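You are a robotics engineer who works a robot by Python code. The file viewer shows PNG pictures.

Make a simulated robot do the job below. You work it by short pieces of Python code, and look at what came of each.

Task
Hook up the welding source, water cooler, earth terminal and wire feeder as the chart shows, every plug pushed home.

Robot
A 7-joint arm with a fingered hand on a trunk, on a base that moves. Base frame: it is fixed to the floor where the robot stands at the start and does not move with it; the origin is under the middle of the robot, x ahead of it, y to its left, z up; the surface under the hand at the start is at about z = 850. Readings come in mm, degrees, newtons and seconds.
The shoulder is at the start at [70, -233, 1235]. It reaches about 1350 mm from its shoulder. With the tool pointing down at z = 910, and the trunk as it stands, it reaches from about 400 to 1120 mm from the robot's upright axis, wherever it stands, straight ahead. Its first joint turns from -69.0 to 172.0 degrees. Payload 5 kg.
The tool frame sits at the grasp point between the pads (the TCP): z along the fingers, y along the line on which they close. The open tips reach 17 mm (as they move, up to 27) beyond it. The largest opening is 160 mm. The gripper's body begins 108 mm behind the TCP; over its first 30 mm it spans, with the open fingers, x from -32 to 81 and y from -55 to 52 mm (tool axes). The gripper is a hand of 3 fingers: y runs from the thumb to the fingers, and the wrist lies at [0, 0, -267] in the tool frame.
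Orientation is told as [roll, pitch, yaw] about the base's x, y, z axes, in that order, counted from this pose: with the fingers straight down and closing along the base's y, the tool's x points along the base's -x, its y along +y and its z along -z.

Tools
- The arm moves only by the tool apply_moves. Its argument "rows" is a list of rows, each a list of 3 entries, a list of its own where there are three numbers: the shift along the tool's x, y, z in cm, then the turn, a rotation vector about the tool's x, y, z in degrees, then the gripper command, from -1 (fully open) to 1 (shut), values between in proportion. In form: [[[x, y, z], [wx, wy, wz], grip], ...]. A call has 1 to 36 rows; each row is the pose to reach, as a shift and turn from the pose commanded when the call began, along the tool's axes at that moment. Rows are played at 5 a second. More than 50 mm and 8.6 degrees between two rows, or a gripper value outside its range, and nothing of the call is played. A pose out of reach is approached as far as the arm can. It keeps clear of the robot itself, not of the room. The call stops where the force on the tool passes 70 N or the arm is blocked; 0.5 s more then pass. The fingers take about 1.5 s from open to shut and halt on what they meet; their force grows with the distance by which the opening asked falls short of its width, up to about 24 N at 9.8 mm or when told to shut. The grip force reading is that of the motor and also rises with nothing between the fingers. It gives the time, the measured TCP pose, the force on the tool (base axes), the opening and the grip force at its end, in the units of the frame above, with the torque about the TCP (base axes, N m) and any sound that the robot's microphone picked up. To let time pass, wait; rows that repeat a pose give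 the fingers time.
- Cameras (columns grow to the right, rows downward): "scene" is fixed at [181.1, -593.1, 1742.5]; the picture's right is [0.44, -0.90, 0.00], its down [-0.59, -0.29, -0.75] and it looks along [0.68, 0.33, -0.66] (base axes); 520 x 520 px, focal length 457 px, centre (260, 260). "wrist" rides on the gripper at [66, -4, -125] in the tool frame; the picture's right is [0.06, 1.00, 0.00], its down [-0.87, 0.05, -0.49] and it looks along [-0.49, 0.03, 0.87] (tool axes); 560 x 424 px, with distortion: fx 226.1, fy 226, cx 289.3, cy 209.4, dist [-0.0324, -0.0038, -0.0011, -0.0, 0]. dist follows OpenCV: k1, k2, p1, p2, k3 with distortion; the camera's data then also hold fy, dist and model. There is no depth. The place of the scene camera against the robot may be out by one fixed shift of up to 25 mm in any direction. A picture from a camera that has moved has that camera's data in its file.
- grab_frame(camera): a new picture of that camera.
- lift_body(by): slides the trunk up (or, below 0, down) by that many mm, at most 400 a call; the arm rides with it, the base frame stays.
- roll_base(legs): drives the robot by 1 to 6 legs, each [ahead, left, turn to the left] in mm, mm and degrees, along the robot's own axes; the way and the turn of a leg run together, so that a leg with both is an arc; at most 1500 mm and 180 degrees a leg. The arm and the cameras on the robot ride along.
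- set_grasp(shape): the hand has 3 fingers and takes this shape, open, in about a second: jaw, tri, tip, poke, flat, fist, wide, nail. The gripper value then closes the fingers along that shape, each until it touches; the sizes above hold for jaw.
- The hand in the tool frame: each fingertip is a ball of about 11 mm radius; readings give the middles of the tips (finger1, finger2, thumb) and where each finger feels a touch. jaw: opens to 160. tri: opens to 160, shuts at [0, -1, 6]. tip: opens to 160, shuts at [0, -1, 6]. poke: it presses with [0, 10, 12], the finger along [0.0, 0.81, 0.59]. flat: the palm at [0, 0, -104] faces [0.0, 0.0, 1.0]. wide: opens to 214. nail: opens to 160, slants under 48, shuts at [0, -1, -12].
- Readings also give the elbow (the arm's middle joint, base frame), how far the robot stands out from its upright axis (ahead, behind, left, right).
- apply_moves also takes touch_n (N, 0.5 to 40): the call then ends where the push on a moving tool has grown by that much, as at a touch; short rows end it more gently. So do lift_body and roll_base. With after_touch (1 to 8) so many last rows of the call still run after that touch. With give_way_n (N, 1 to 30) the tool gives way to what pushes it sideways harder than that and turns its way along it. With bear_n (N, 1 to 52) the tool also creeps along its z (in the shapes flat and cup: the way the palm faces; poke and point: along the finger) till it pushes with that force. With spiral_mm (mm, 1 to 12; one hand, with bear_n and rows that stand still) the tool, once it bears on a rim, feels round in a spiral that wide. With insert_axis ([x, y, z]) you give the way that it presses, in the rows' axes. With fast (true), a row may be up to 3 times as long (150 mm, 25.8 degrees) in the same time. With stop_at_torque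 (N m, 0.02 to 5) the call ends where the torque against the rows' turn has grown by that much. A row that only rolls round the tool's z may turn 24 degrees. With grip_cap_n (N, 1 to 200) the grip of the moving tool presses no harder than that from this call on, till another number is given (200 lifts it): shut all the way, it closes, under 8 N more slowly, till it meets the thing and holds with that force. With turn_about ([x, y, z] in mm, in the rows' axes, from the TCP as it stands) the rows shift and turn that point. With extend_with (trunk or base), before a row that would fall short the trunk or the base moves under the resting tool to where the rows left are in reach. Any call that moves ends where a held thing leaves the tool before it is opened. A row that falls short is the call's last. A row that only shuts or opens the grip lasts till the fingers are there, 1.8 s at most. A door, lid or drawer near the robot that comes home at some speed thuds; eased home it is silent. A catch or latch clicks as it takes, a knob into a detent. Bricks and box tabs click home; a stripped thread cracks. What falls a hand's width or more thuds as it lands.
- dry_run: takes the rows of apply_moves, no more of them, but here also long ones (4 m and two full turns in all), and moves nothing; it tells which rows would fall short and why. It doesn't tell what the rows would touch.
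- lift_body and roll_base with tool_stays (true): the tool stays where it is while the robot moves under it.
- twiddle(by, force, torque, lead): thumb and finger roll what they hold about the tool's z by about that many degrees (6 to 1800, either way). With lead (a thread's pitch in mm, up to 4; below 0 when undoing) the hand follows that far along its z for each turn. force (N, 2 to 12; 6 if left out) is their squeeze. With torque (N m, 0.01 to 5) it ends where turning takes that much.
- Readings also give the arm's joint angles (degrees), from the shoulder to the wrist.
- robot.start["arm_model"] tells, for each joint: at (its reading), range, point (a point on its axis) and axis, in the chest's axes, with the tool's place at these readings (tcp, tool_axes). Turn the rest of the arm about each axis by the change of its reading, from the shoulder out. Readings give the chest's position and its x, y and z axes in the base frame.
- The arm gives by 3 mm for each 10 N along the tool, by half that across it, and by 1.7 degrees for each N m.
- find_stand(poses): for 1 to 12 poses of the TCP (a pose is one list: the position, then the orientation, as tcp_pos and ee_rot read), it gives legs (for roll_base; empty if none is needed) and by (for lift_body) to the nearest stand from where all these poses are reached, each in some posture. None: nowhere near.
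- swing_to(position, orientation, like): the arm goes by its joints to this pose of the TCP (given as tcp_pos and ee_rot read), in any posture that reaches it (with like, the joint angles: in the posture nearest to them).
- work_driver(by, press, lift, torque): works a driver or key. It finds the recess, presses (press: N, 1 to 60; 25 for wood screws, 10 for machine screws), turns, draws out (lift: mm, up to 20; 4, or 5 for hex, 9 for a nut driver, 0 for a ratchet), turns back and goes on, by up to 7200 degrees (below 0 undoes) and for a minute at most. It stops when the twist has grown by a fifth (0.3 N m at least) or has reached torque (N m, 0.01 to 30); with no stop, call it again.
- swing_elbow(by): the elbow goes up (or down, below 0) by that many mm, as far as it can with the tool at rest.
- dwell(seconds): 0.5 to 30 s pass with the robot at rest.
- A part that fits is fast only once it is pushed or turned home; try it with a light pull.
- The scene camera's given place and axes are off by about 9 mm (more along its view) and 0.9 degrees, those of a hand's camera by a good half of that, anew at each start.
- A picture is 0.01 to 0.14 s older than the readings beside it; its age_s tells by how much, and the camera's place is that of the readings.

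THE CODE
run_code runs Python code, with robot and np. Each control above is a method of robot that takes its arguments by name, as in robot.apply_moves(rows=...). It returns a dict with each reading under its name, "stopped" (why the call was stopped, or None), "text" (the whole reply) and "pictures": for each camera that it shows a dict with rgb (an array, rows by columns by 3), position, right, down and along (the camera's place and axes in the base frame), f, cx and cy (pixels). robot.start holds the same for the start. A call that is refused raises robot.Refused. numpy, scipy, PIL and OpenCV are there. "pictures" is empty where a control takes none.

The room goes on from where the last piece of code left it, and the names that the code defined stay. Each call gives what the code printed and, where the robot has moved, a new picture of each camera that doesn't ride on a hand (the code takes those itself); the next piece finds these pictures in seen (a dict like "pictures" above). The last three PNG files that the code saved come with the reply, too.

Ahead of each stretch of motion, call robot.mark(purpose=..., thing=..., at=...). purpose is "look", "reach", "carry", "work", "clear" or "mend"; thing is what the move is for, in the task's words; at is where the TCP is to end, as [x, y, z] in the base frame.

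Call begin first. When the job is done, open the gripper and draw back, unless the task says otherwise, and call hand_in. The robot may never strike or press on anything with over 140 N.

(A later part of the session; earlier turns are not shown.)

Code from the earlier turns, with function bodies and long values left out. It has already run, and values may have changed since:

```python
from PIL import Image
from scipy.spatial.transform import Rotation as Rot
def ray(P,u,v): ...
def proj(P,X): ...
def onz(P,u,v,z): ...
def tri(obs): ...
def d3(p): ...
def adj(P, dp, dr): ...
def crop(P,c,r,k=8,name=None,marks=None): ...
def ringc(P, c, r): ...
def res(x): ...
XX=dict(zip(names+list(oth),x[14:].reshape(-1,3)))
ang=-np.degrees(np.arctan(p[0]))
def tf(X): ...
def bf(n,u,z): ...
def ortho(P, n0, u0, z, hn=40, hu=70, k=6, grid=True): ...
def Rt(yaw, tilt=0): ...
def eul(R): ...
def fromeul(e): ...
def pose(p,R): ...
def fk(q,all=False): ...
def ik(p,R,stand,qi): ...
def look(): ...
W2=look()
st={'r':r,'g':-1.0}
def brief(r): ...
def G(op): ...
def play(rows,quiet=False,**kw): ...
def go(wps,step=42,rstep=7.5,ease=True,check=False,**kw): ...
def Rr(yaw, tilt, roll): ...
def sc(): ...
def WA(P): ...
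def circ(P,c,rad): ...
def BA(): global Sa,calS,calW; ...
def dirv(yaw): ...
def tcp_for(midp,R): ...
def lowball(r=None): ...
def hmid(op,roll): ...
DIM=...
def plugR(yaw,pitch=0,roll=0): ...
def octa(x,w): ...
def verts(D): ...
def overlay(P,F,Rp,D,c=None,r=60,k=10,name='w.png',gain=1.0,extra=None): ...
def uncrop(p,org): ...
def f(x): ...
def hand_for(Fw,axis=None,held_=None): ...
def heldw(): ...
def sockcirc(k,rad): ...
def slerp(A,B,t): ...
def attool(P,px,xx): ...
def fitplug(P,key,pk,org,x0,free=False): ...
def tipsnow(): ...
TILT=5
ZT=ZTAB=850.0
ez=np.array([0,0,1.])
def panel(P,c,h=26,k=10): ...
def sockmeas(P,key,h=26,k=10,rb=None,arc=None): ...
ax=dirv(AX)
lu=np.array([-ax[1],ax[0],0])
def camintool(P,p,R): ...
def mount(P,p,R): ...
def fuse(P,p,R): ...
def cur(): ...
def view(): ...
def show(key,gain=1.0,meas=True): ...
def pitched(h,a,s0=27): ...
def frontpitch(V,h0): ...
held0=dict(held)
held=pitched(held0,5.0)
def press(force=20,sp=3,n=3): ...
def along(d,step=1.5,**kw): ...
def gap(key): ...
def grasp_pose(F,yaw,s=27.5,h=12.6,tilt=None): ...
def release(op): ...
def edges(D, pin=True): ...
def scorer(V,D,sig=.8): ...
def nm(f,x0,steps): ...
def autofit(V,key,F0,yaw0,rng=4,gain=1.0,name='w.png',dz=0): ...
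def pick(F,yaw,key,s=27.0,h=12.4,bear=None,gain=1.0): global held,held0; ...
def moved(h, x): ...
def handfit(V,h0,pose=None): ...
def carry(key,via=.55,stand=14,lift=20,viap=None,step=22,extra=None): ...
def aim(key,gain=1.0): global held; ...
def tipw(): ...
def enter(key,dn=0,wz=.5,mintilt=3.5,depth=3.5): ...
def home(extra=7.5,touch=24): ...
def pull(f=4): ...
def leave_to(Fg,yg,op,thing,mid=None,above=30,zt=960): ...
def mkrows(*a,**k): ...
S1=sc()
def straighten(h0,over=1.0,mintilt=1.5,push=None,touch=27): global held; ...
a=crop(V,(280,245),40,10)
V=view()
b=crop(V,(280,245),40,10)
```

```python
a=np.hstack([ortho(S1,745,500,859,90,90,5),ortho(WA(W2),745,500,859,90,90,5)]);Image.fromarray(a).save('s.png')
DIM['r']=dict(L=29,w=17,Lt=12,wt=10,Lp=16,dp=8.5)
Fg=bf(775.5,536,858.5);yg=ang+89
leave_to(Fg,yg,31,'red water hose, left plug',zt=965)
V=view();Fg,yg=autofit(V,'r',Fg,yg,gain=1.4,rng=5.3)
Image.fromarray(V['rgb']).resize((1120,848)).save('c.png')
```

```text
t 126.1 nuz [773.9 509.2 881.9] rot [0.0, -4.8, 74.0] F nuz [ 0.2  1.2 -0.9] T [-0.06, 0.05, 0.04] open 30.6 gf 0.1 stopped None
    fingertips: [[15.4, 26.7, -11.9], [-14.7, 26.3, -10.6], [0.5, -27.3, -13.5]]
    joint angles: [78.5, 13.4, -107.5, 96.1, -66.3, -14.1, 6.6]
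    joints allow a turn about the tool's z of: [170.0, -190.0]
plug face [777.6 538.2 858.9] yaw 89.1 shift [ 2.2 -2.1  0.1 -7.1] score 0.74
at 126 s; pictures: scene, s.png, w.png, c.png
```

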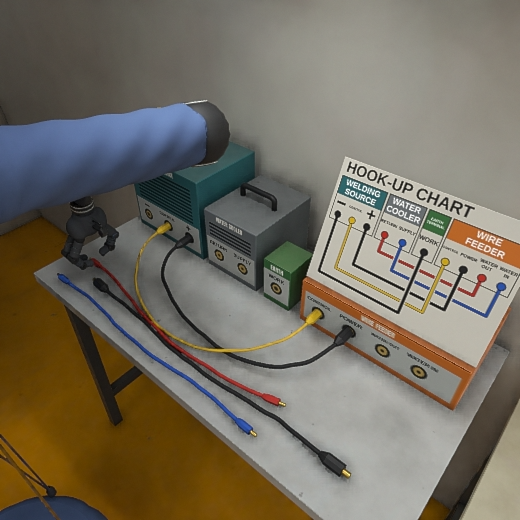

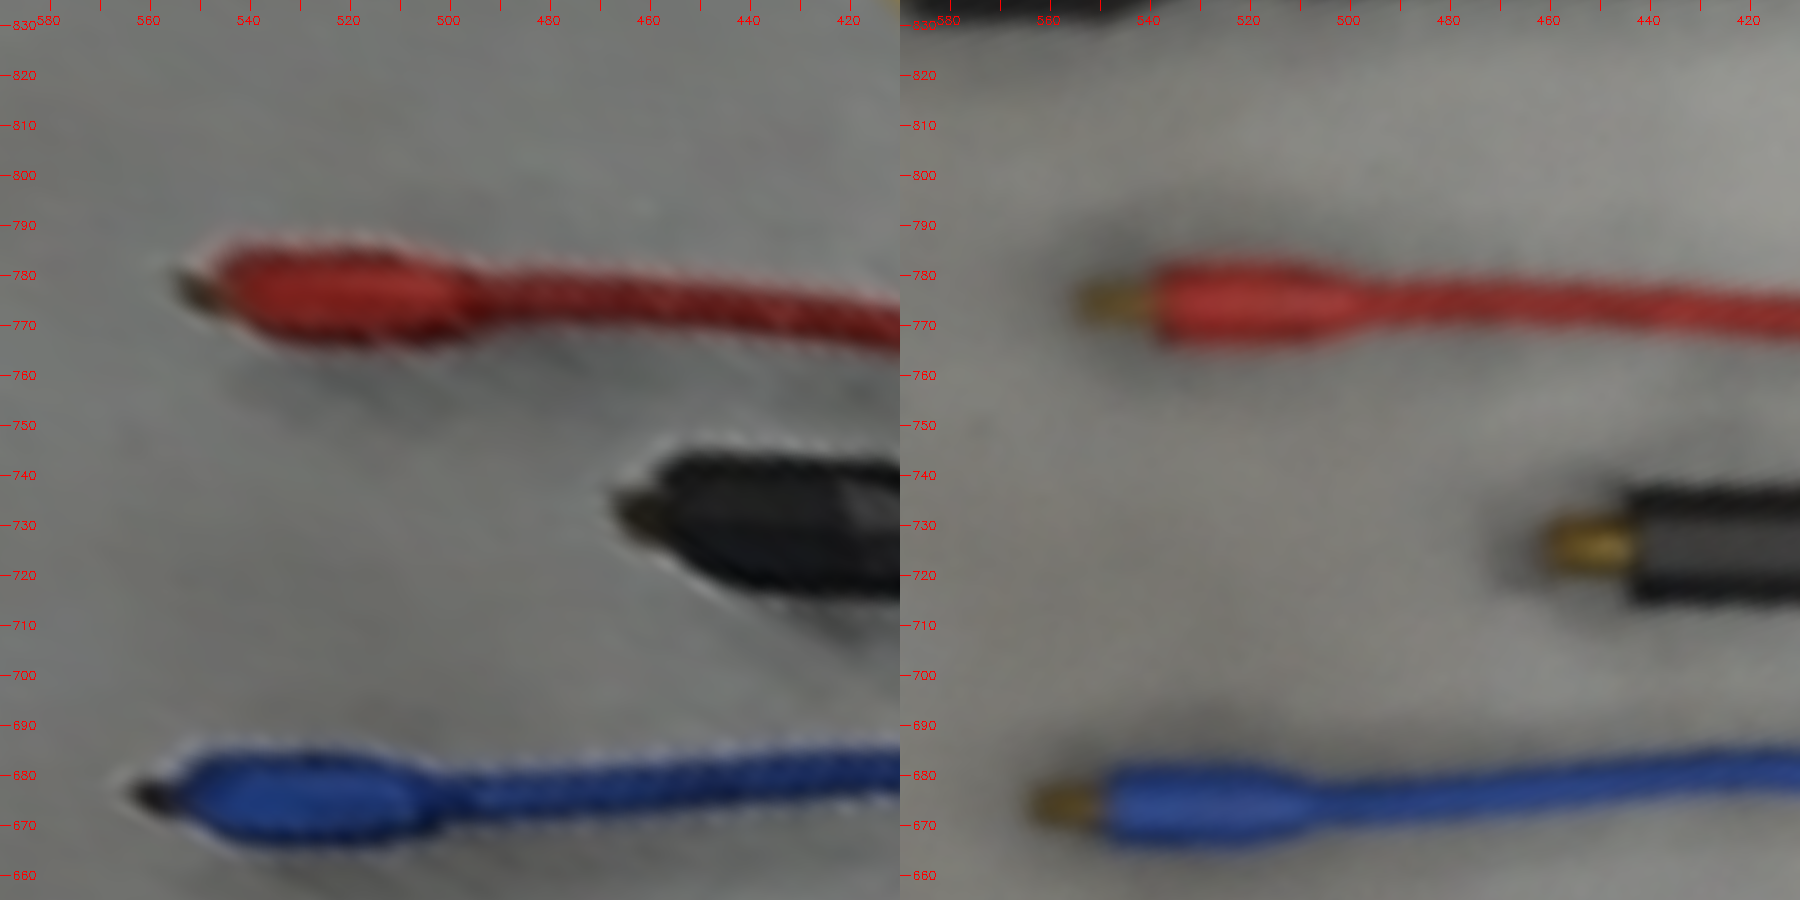

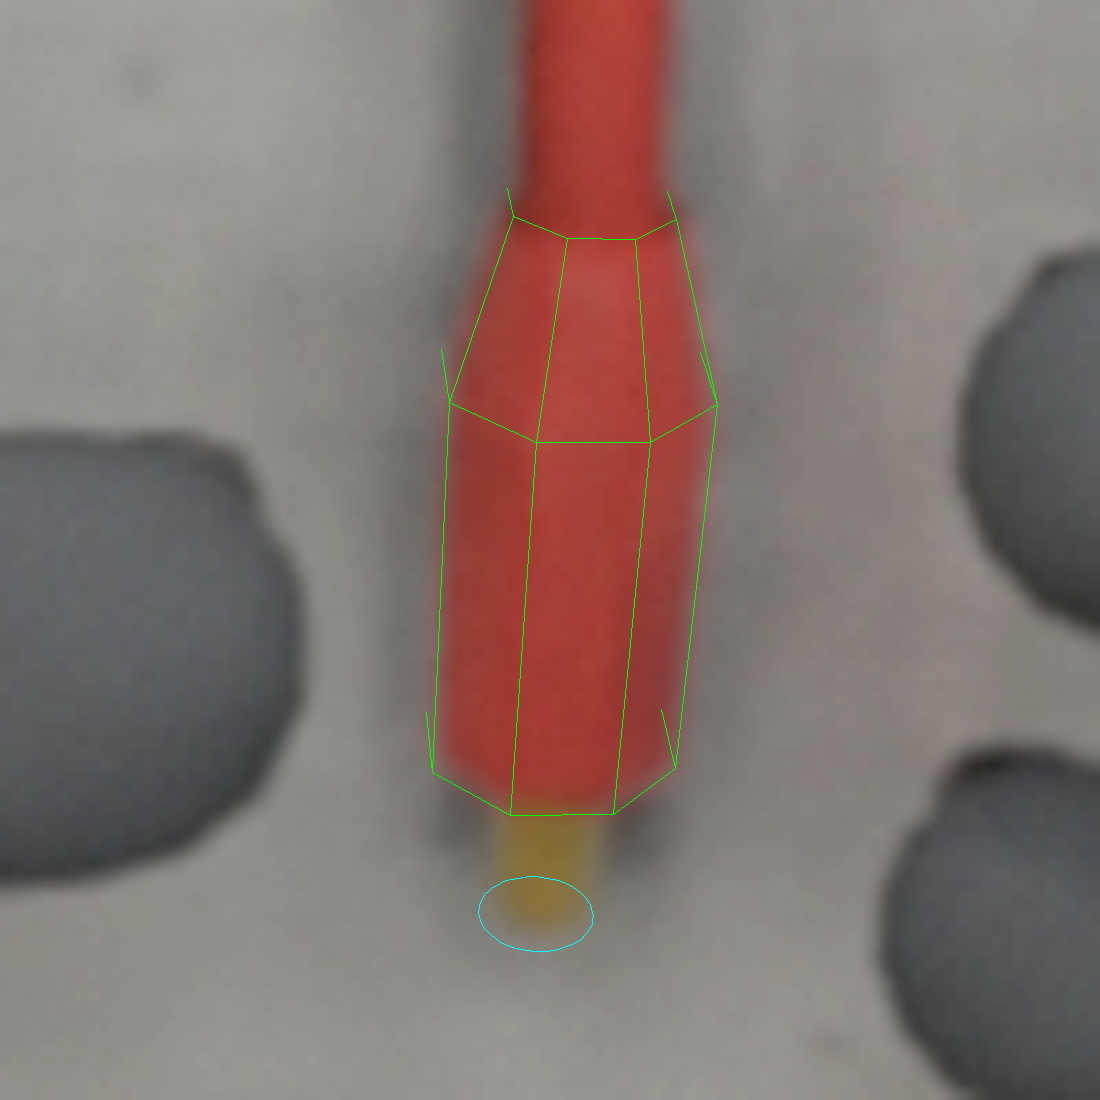

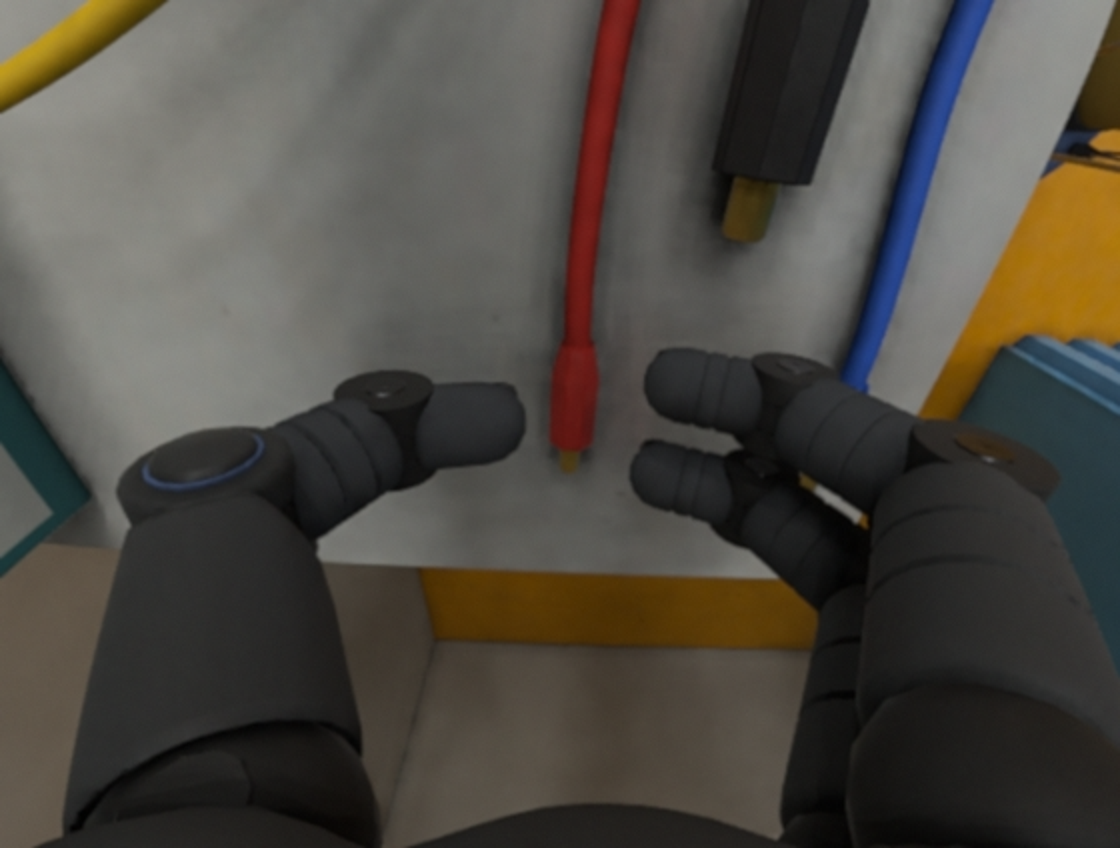

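```python
def fitdims(V,key,F,yaw):
    D0=DIM[key]
    def mk(x):
        D=dict(D0,L=x[4],w=x[5],Lt=x[6],wt=x[7]);Fx=F+dirv(yaw)*x[0]+dirv(yaw+90)*x[1];Fx[2]=ZTAB+x[5]/2;return D,Fx,plugR(yaw+x[2],0,x[3])
    def f(x):
        D,Fx,Rp=mk(x);return -scorer(dict(V,rgb=V['rgb'][130:290,220:360],cx=V['cx']-220,cy=V['cy']-130),D,.7)(Fx,Rp)
    b=nm(f,[0,0,0,0,D0['L'],D0['w'],D0['Lt'],D0['wt']],[.5,.5,1,3,1,.6,1,.6]);print(b.x,b.fun);return mk(b.x)
D_,F_,R_=fitdims(V,'r',Fg,yg)
DIM['r'].update(L=28.5,w=16.6,Lt=12,wt=10.3,dp=8,Lp=15.5)
Fg,yg=autofit(V,'r',F_,yg,gain=1.4,rng=1.4)
st['thing']='red water hose, plug for the water cooler RETURN socket'
pick(Fg,yg,'r',s=26.3,h=11.6,bear=4,gain=1.6)
```

```text
[ 0.3  0.   0.4 -8.5 28.1 16.2 12.3 10.4] -0.7826061635483714
plug face [777.6 538.1 858.7] yaw 89.5 shift [-0.4 -0.1  0.3 -8.4] score 0.76
t 129.3 nuz [777.1 511.8 848.5] rot [-0.2, -5.2, 74.4] F nuz [-0.1 -0.2  0.1] T [-0.04, 0.06, 0.01] open 10.8 gf 24.1 stopped None
    mean force: [-0.82, 0.48, 3.34]
    fingertips: [[14.8, 13.0, -12.9], [-14.9, 14.0, -12.0], [-0.2, -17.4, -13.0]]
    touch: [[12.6, 8.1, -10.9], [-13.9, 7.9, -11.6], [-1.0, -9.0, -13.4]]
    joint angles: [76.3, 12.9, -108.5, 93.3, -63.9, -15.4, 3.6]
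    joints allow a turn about the tool's z of: [170.0, -190.0]
[[763.9 496.  860. ]
 [763.1 525.6 861.8]
 [794.4 510.6 861.5]]
plug face [780.9 537.5 858.4] yaw 83.5 shift [-0.4 -1.3 -5.9 -0.9] score 0.77
in hand [-26.   -3.8  -7. ] [-56.8  -6.    5.2]
at 129 s; pictures: scene, w.png
```

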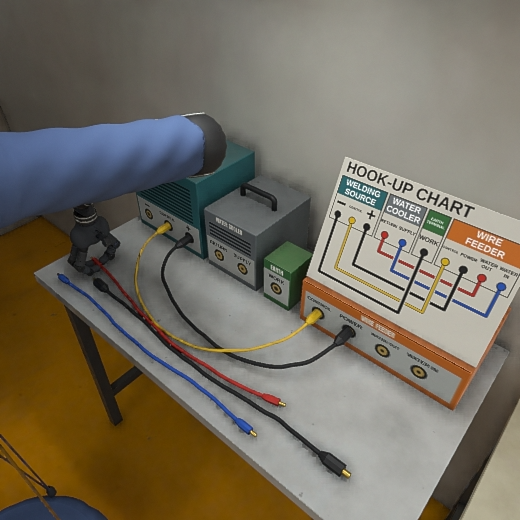

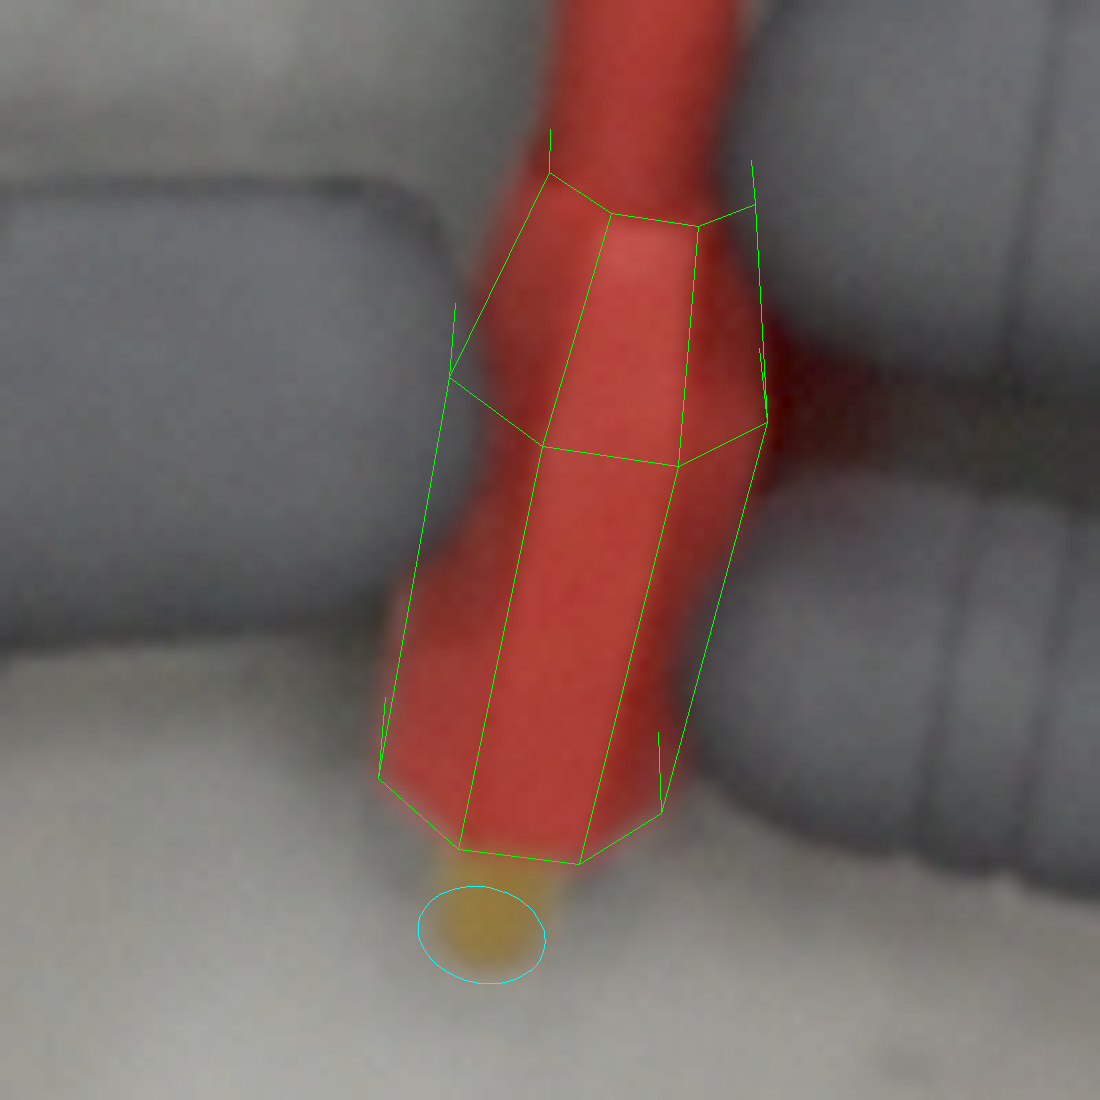

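```python
p,R=cur();robot.mark(purpose='carry',thing=st['thing'],at=hand_for(XX['ret'])[0].round().tolist())
go([(p+bf(0,-6,16),R,1.0),(bf(775,440,895),R),(bf(775,355,915),Rot.from_euler('z',-8,degrees=True).as_matrix()@R)],step=20)
V=view();held=handfit(V,held0);overlay(V,*heldw(),held['D'],r=50,k=10,gain=1.6)
S1=sc();Image.fromarray(ortho(S1,830,50,858,220,620,1)).save('s.png')
```

```text
t 131.9 nuz [774.4 356.4 912.4] rot [0.1, -5.1, 66.3] F nuz [ 0.2 -0.7 -0.1] T [-0.04, -0.05, -0.04] open 10.1 gf 24.3 stopped None
    fingertips: [[14.8, 13.0, -12.9], [-14.9, 14.0, -12.0], [0.1, -17.1, -13.8]]
    touch: [[12.6, 6.7, -13.8], [-14.2, 7.2, -12.0], [-1.7, -9.3, -13.8]]
    joint angles: [80.1, 29.7, -107.3, 111.3, -67.1, -17.3, 12.1]
    joints allow a turn about the tool's z of: [160.0, -190.0]
pitch,slide,side,yaw,roll,lift [ 1.3 -0.5 -0.2  0.4 -2.8 -0.2] 0.96
at 132 s; pictures: scene, w.png, s.png
```

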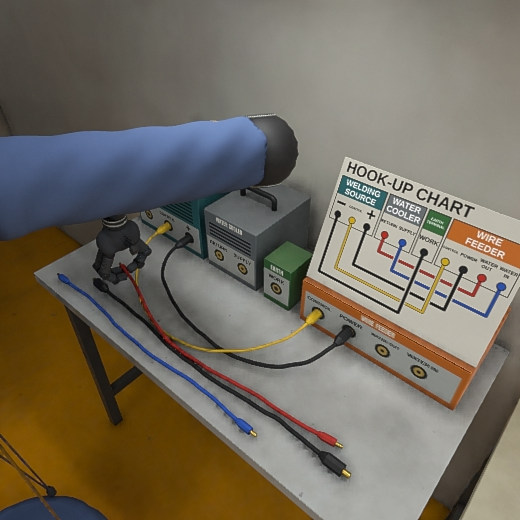

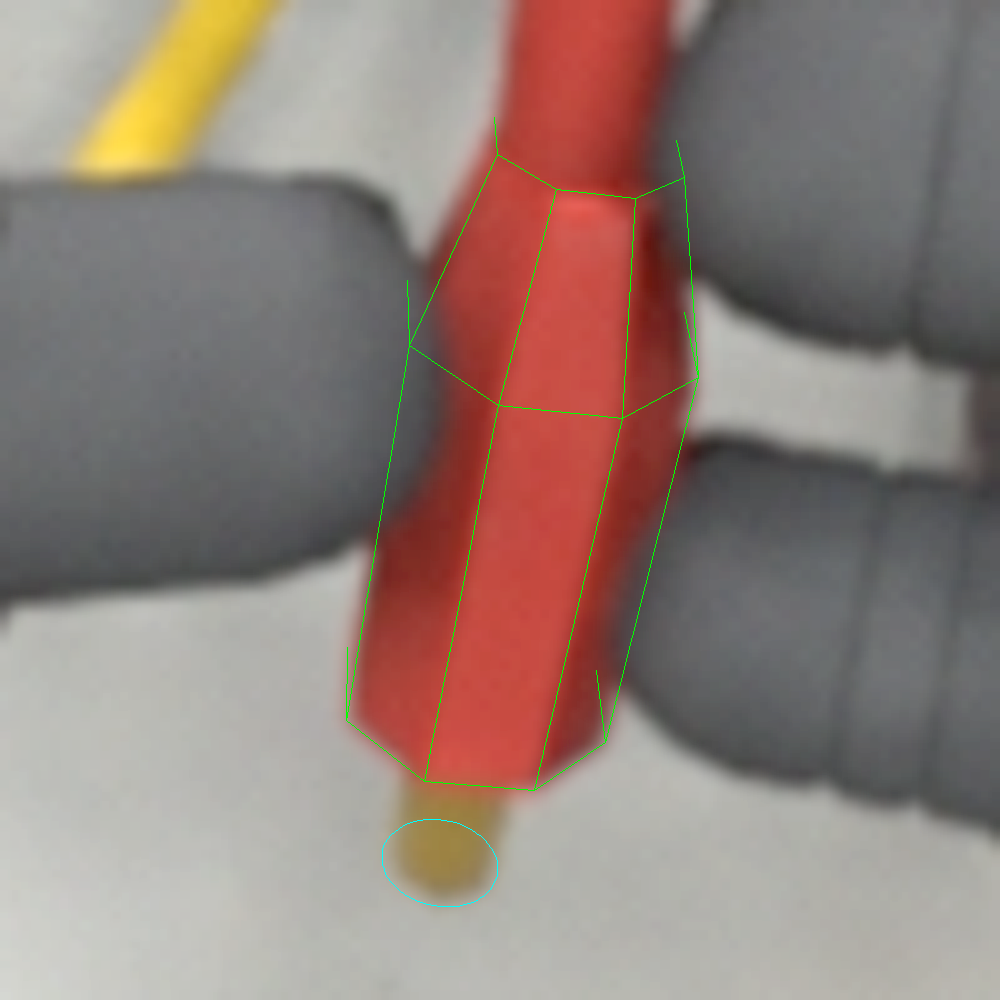

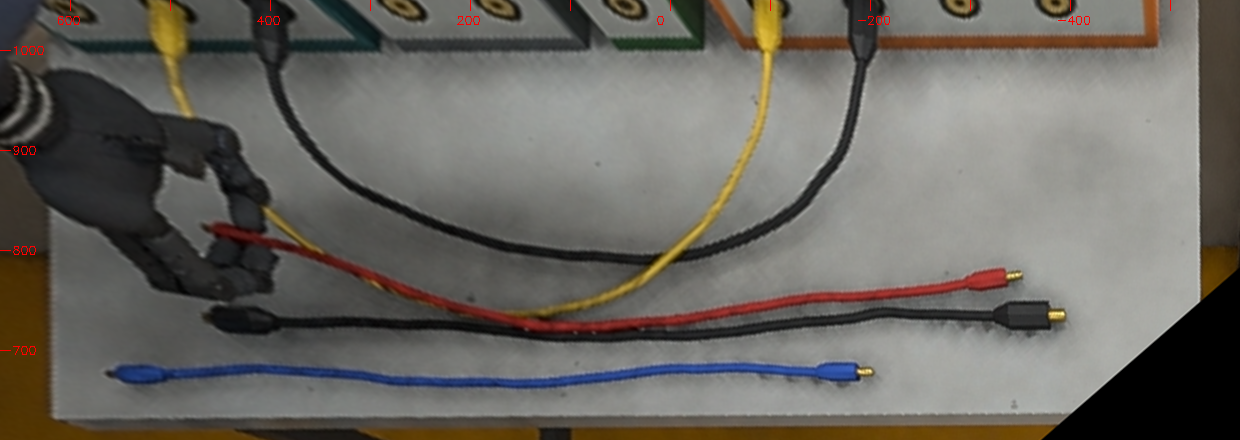

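```python
p,R=cur();pe,Re=hand_for(XX['ret']-ax*(15.5+14))
go([(bf(835,280,930),slerp(R,Re,.45),1.0),(bf(905,232,912),slerp(R,Re,.9)),(pe,Re)],step=20,rstep=7)
aim('ret',gain=1.6)
S1=sc();Image.fromarray(ortho(S1,830,50,858,220,620,1)).save('s.png')
```

```text
t 135.0 nuz [946.1 224.3 903.7] rot [0.4, -4.0, -9.1] F nuz [-0.6  0.3 -0.4] T [0.04, -0.01, -0.02] open 10.1 gf 24.2 stopped None
    fingertips: [[14.8, 13.0, -12.9], [-14.9, 14.0, -12.0], [0.1, -17.1, -13.8]]
    touch: [[12.2, 5.7, -13.1], [-14.2, 7.3, -12.1], [-1.2, -8.7, -13.0]]
    joint angles: [78.0, 39.2, -101.9, 96.9, -69.6, -15.5, 65.0]
    joints allow a turn about the tool's z of: [110.0, -250.0]
pitch,slide,side,yaw,roll,lift [-1.   0.1 -0.3  1.2 -2.6 -0.1] 0.93
ret du,dz -0.07 -0.27 r 12.79 43
tip to socket (map) [13.2  0.3 -0.2] (picture) [13.2  0.2 -0.4] axis [57.3  1.  -2.1]
at 135 s; pictures: scene, w.png, s.png
```

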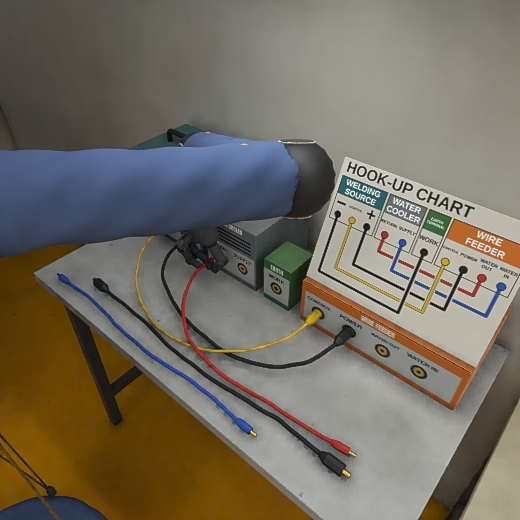

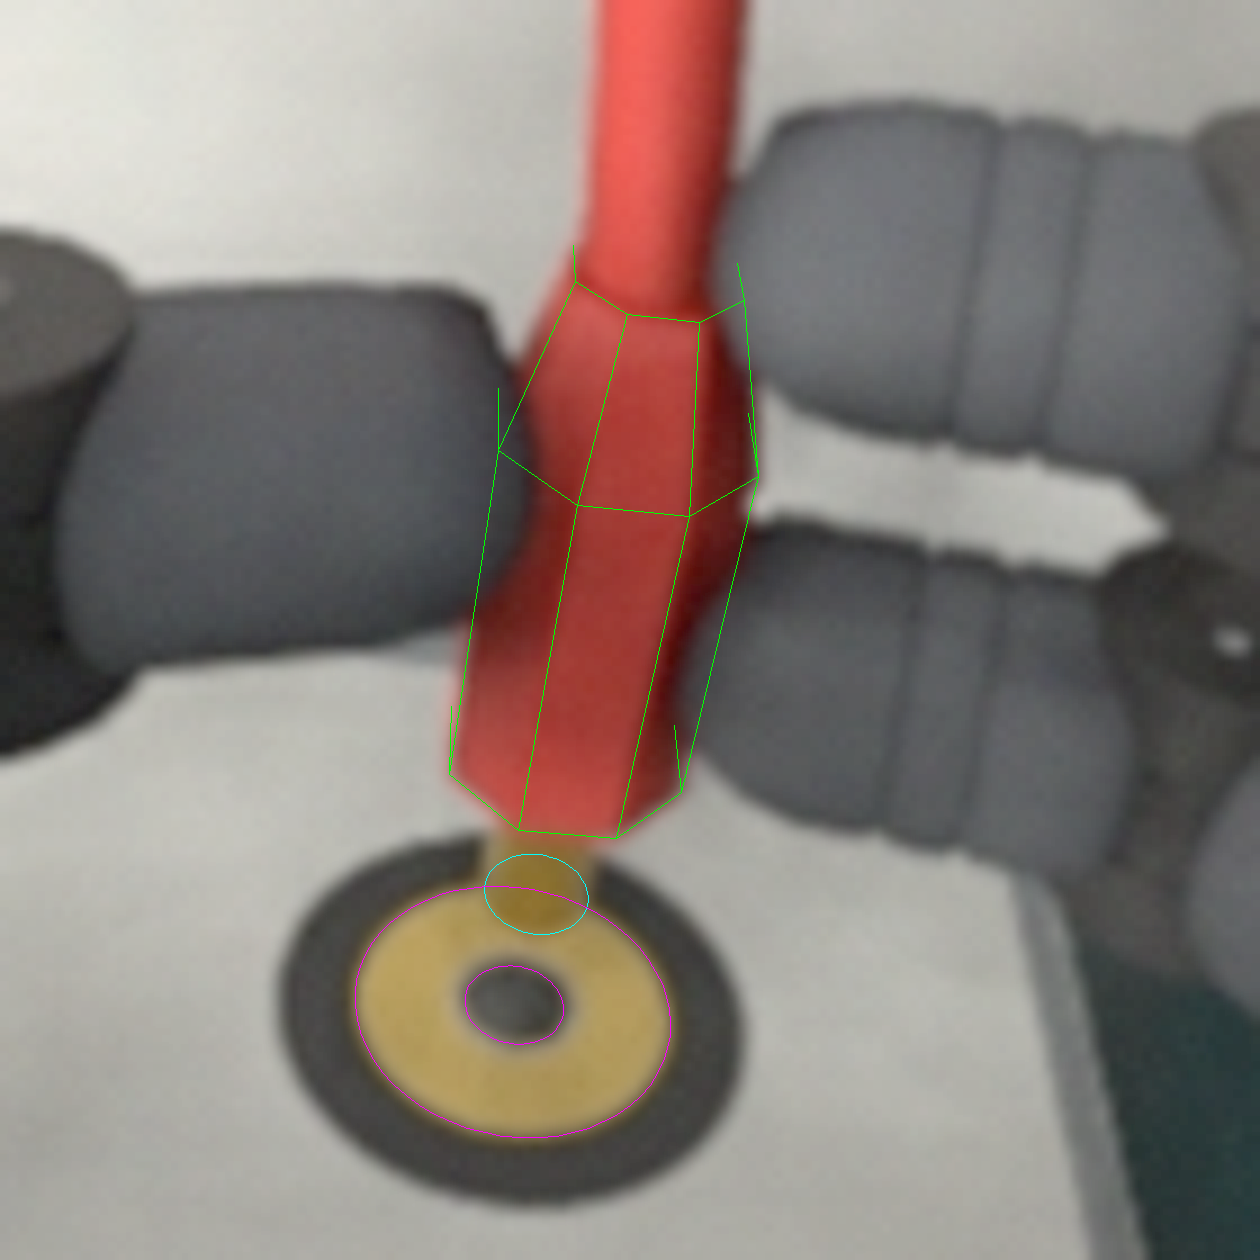

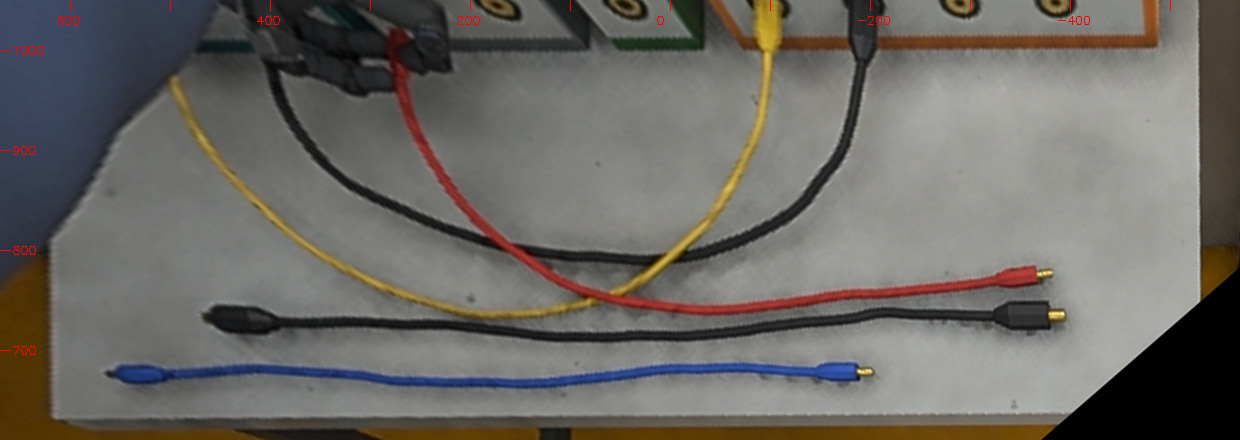

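```python
if enter('ret',dn=0,wz=.4,mintilt=5):print('snapped',home(extra=7,touch=28))
```

```text
t 136.4 nuz [961.7 224.7 900.9] rot [-0.3, -5.9, -10.2] F nuz [-1.9  0.2 -0.8] T [0.01, -0.03, 0.0] open 9.9 gf 24.0 stopped None
    fingertips: [[14.8, 13.0, -12.9], [-14.9, 14.0, -12.0], [0.1, -17.1, -13.8]]
    touch: [[12.2, 6.5, -13.1], [-14.0, 7.3, -10.9], [-1.0, -10.2, -13.4]]
    joint angles: [77.9, 38.6, -101.8, 95.4, -69.1, -17.1, 65.1]
    joints allow a turn about the tool's z of: [110.0, -250.0]
tip depth [ 2.3 -0.9 -0.6]
t 138.4 nuz [975.8 225.5 901.5] rot [-0.3, -6.1, -9.9] F nuz [-21.2  -1.5   0. ] T [-0.05, -0.18, 0.01] open 10.0 gf 23.8 stopped None
    fingertips: [[14.8, 13.0, -12.9], [-14.9, 14.0, -12.0], [0.1, -17.1, -13.8]]
    touch: [[12.8, 5.6, -12.3], [-15.3, 7.0, -10.8], [-0.8, -8.6, -13.6]]
    joint angles: [78.7, 38.0, -102.7, 93.4, -68.5, -15.9, 63.8]
    joints allow a turn about the tool's z of: [110.0, -250.0]
    heard: snap
face gap -0.9350772297526042
snapped True
at 138 s; pictures: scene, w.png
```

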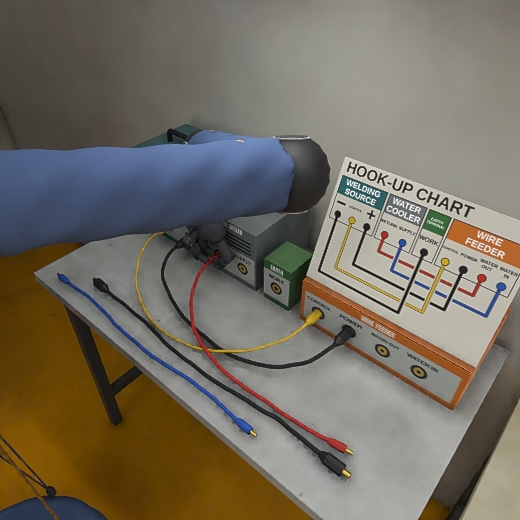

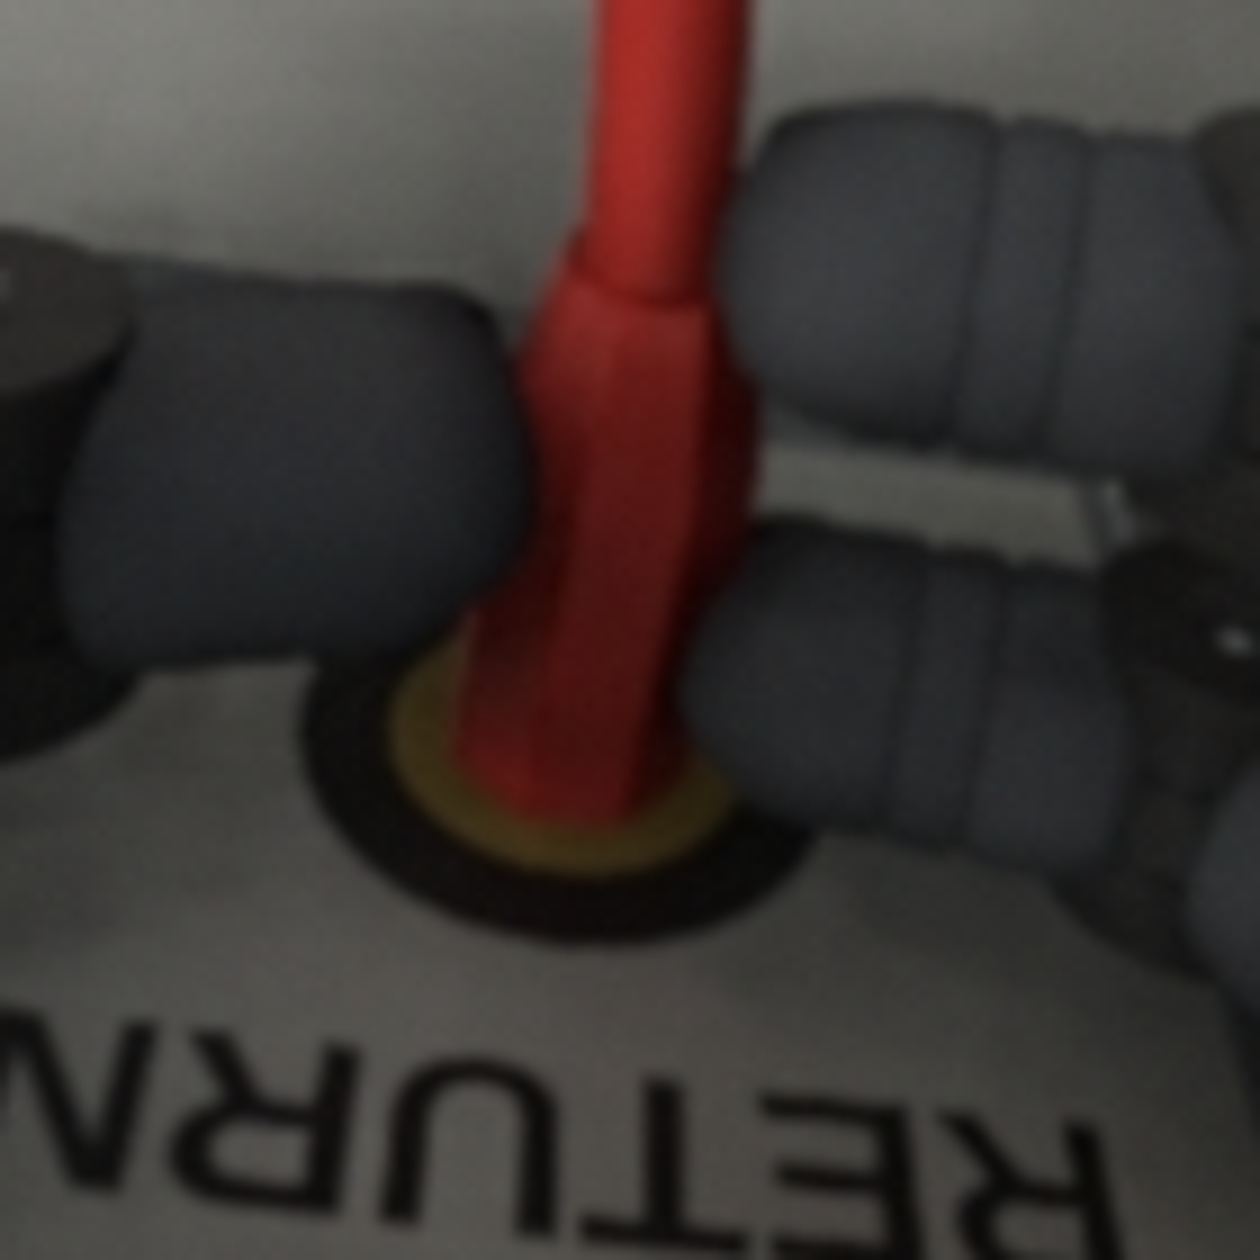

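```python
pull(4.5)
Fg=bf(729,444,862);yg=ang+90
leave_to(Fg,yg,35,'black earth lead, left plug',mid=[(bf(880,270,968),.35),(bf(760,395,935),.9)],above=32)
V=view();Fg,yg=autofit(V,'k',Fg,yg,gain=1.6,rng=5.3)
Image.fromarray(V['rgb']).resize((1120,848)).save('c.png')
Image.fromarray(ortho(V,715,420,855,70,90,6)).save('s.png')
```

```text
t 139.2 nuz [974.5 226.1 900.1] rot [-0.3, -6.2, -10.2] F nuz [ 3.2  0.5 -0.1] T [0.01, 0.05, 0.03] open 10.0 gf 23.7 stopped None
    fingertips: [[14.8, 13.0, -12.9], [-14.9, 14.0, -12.0], [0.1, -17.1, -13.8]]
    touch: [[11.8, 5.5, -12.2], [-15.1, 6.5, -10.8], [-0.5, -9.3, -12.7]]
    joint angles: [78.7, 38.2, -102.5, 94.1, -68.6, -16.3, 64.2]
    joints allow a turn about the tool's z of: [110.0, -250.0]
t 143.6 nuz [730.3 417.6 880. ] rot [-0.3, -4.5, 75.0] F nuz [-0.6  0.   0.2] T [0.01, 0.0, 0.01] open 35.2 gf 0.1 stopped None
    fingertips: [[15.3, 28.0, -11.5], [-14.8, 27.1, -12.7], [-0.4, -29.8, -13.6]]
    joint angles: [77.6, 21.8, -108.9, 108.4, -66.5, -19.4, 8.6]
    joints allow a turn about the tool's z of: [170.0, -190.0]
plug face [729.6 443.6 862.4] yaw 87.0 shift [-0.4  0.5 -3.   4.6] score 0.88
at 144 s; pictures: scene, w.png, c.png, s.png
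```

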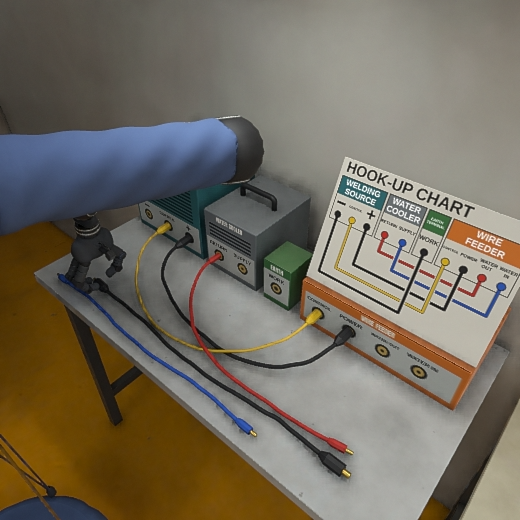

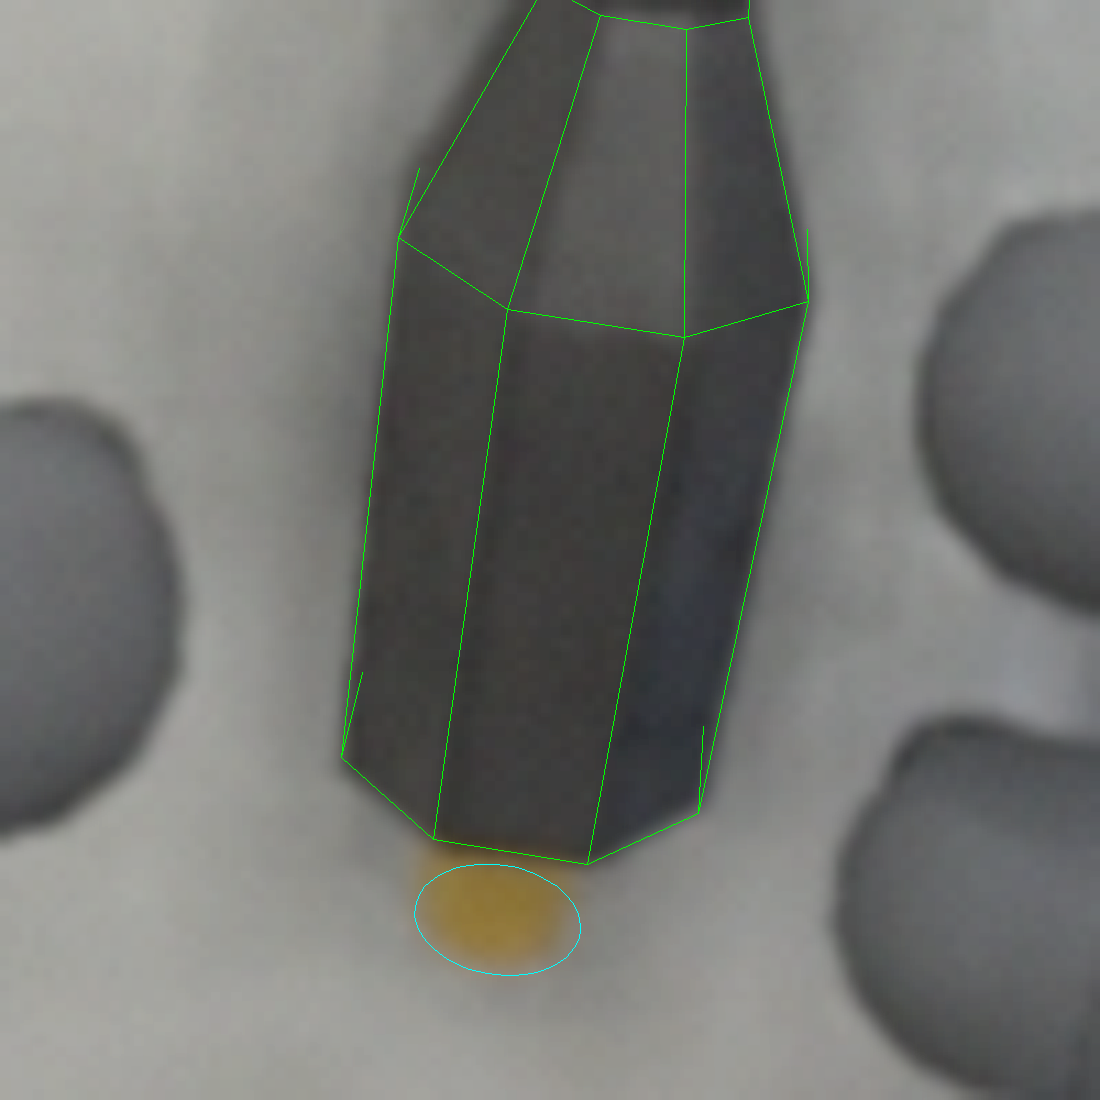

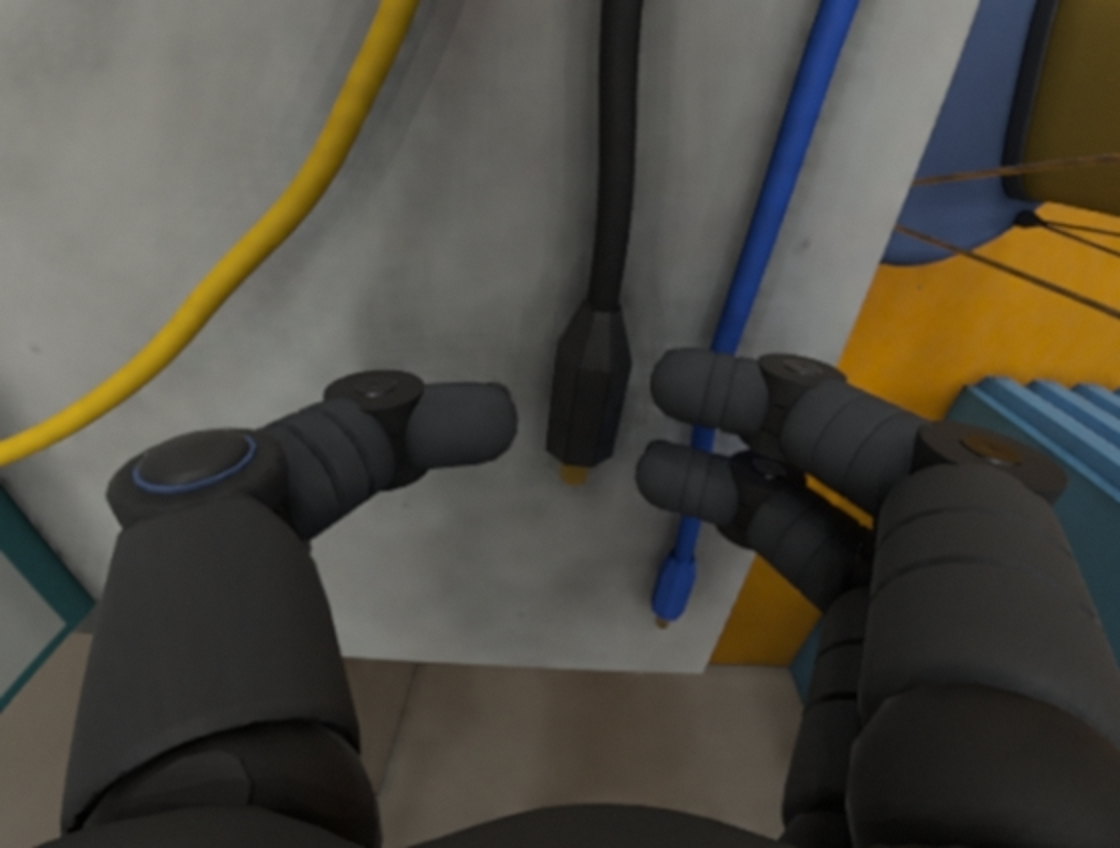

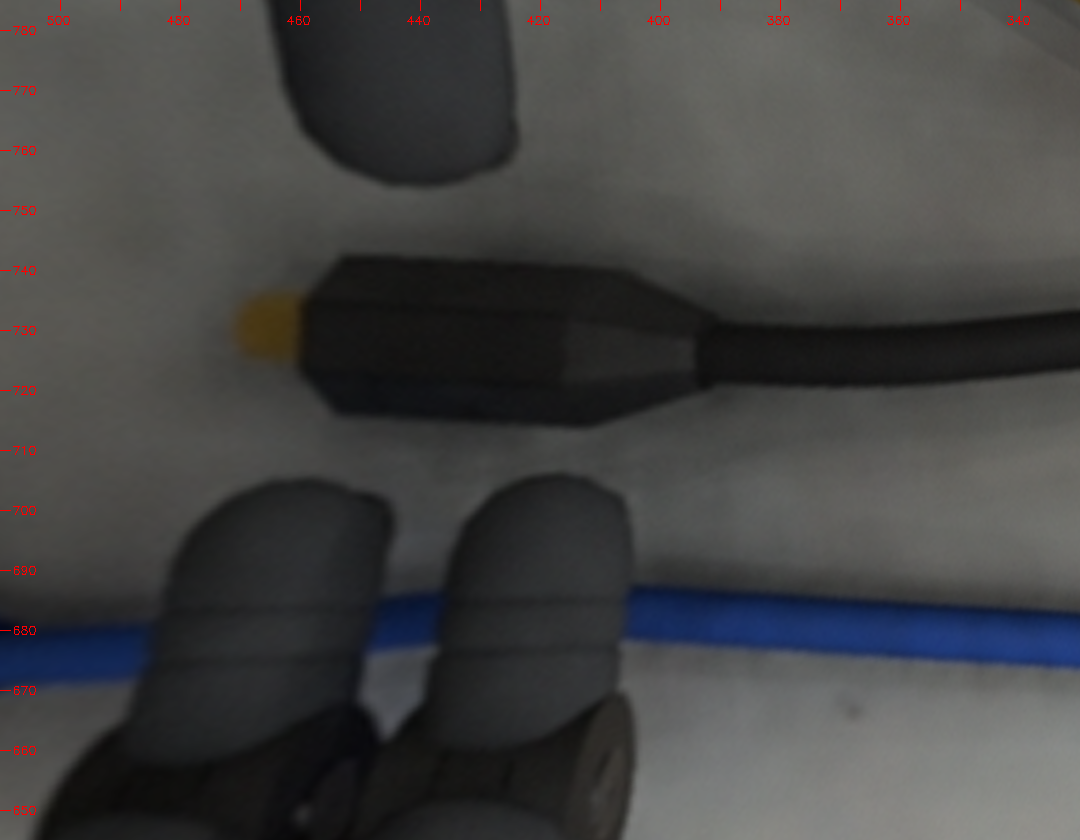

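```python
_gp=grasp_pose
def grasp_pose(F,yaw,s=27.5,h=12.6,tilt=None):
    R=Rr(yaw,TILT if tilt is None else tilt,st.get('roll',0));m=F-dirv(yaw)*s+dirv(yaw+90)*st.get('side',0);m=np.array([m[0],m[1],ZT+h]);return m-R@[0,0,-12.0],R
st['roll']=3;st['thing']='black earth lead, plug for the welding source - socket'
pick(Fg,yg,'k',s=27.5,h=14.0,gain=2);st['roll']=0
Image.open('w.png').save('c.png')
if st['r']['gripper_force']>14:
    p,R=cur();pe,Re=hand_for(XX['minus']-ax*(16+14))
    robot.mark(purpose='carry',thing=st['thing'],at=hand_for(XX['minus'])[0].round().tolist())
    go([(p+bf(1,8,22),R,1.0),(bf(755,520,897),slerp(R,Re,.2)),(bf(860,555,903),slerp(R,Re,.68)),(pe,Re)],step=24,rstep=7)
    aim('minus',gain=2)
    S1=sc();Image.fromarray(ortho(S1,830,50,858,220,620,1)).save('s.png')
```

```text
t 146.6 nuz [725.9 418.  851.9] rot [3.1, -5.4, 71.6] F nuz [-0.4  0.3  1.8] T [0.01, 0.12, -0.01] open 19.1 gf 24.1 stopped None
    mean force: [-0.82, 0.4, 2.14]
    fingertips: [[15.3, 17.3, -12.5], [-15.3, 18.6, -12.6], [-0.3, -21.8, -13.6]]
    touch: [[11.7, 11.1, -13.1], [-16.0, 11.2, -12.4], [-0.3, -12.1, -13.6]]
    joint angles: [74.9, 22.5, -108.4, 105.5, -64.1, -17.7, 7.6]
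    joints allow a turn about the tool's z of: [170.0, -190.0]
[[708.3 402.5 863.8]
 [708.8 433.  866.9]
 [748.3 415.9 864.3]]
plug face [730.4 443.4 862.1] yaw 85.4 shift [-0.1 -0.3 -1.6 -0.9] score 0.84
in hand [-26.5  -2.7  -8.1] [-57.   -1.6   5.3]
t 150.6 nuz [944.3 541.4 899.5] rot [-0.3, -5.6, -13.0] F nuz [ 0.5  0.2 -1.9] T [-0.02, -0.07, 0.18] open 18.5 gf 23.8 stopped None
    fingertips: [[14.8, 18.0, -12.1], [-15.3, 18.6, -12.6], [-0.3, -21.8, -13.6]]
    touch: [[12.2, 11.4, -11.9], [-15.0, 11.5, -12.3], [-0.4, -13.4, -13.4]]
    joint angles: [79.5, 7.3, -103.6, 72.4, -71.8, -11.5, 77.9]
    joints allow a turn about the tool's z of: [100.0, -270.0]
pitch,slide,side,yaw,roll,lift [ 2.  -0.2 -0.1  1.1 -0.1  0.2] 0.91
minus du,dz 0.18 -1.78 r 12.76 43
tip to socket (map) [13.2 -1.2 -1.6] (picture) [13.2 -1.  -3.3] axis [57.2  1.3  2.3]
at 151 s; pictures: scene, c.png, w.png, s.png
```

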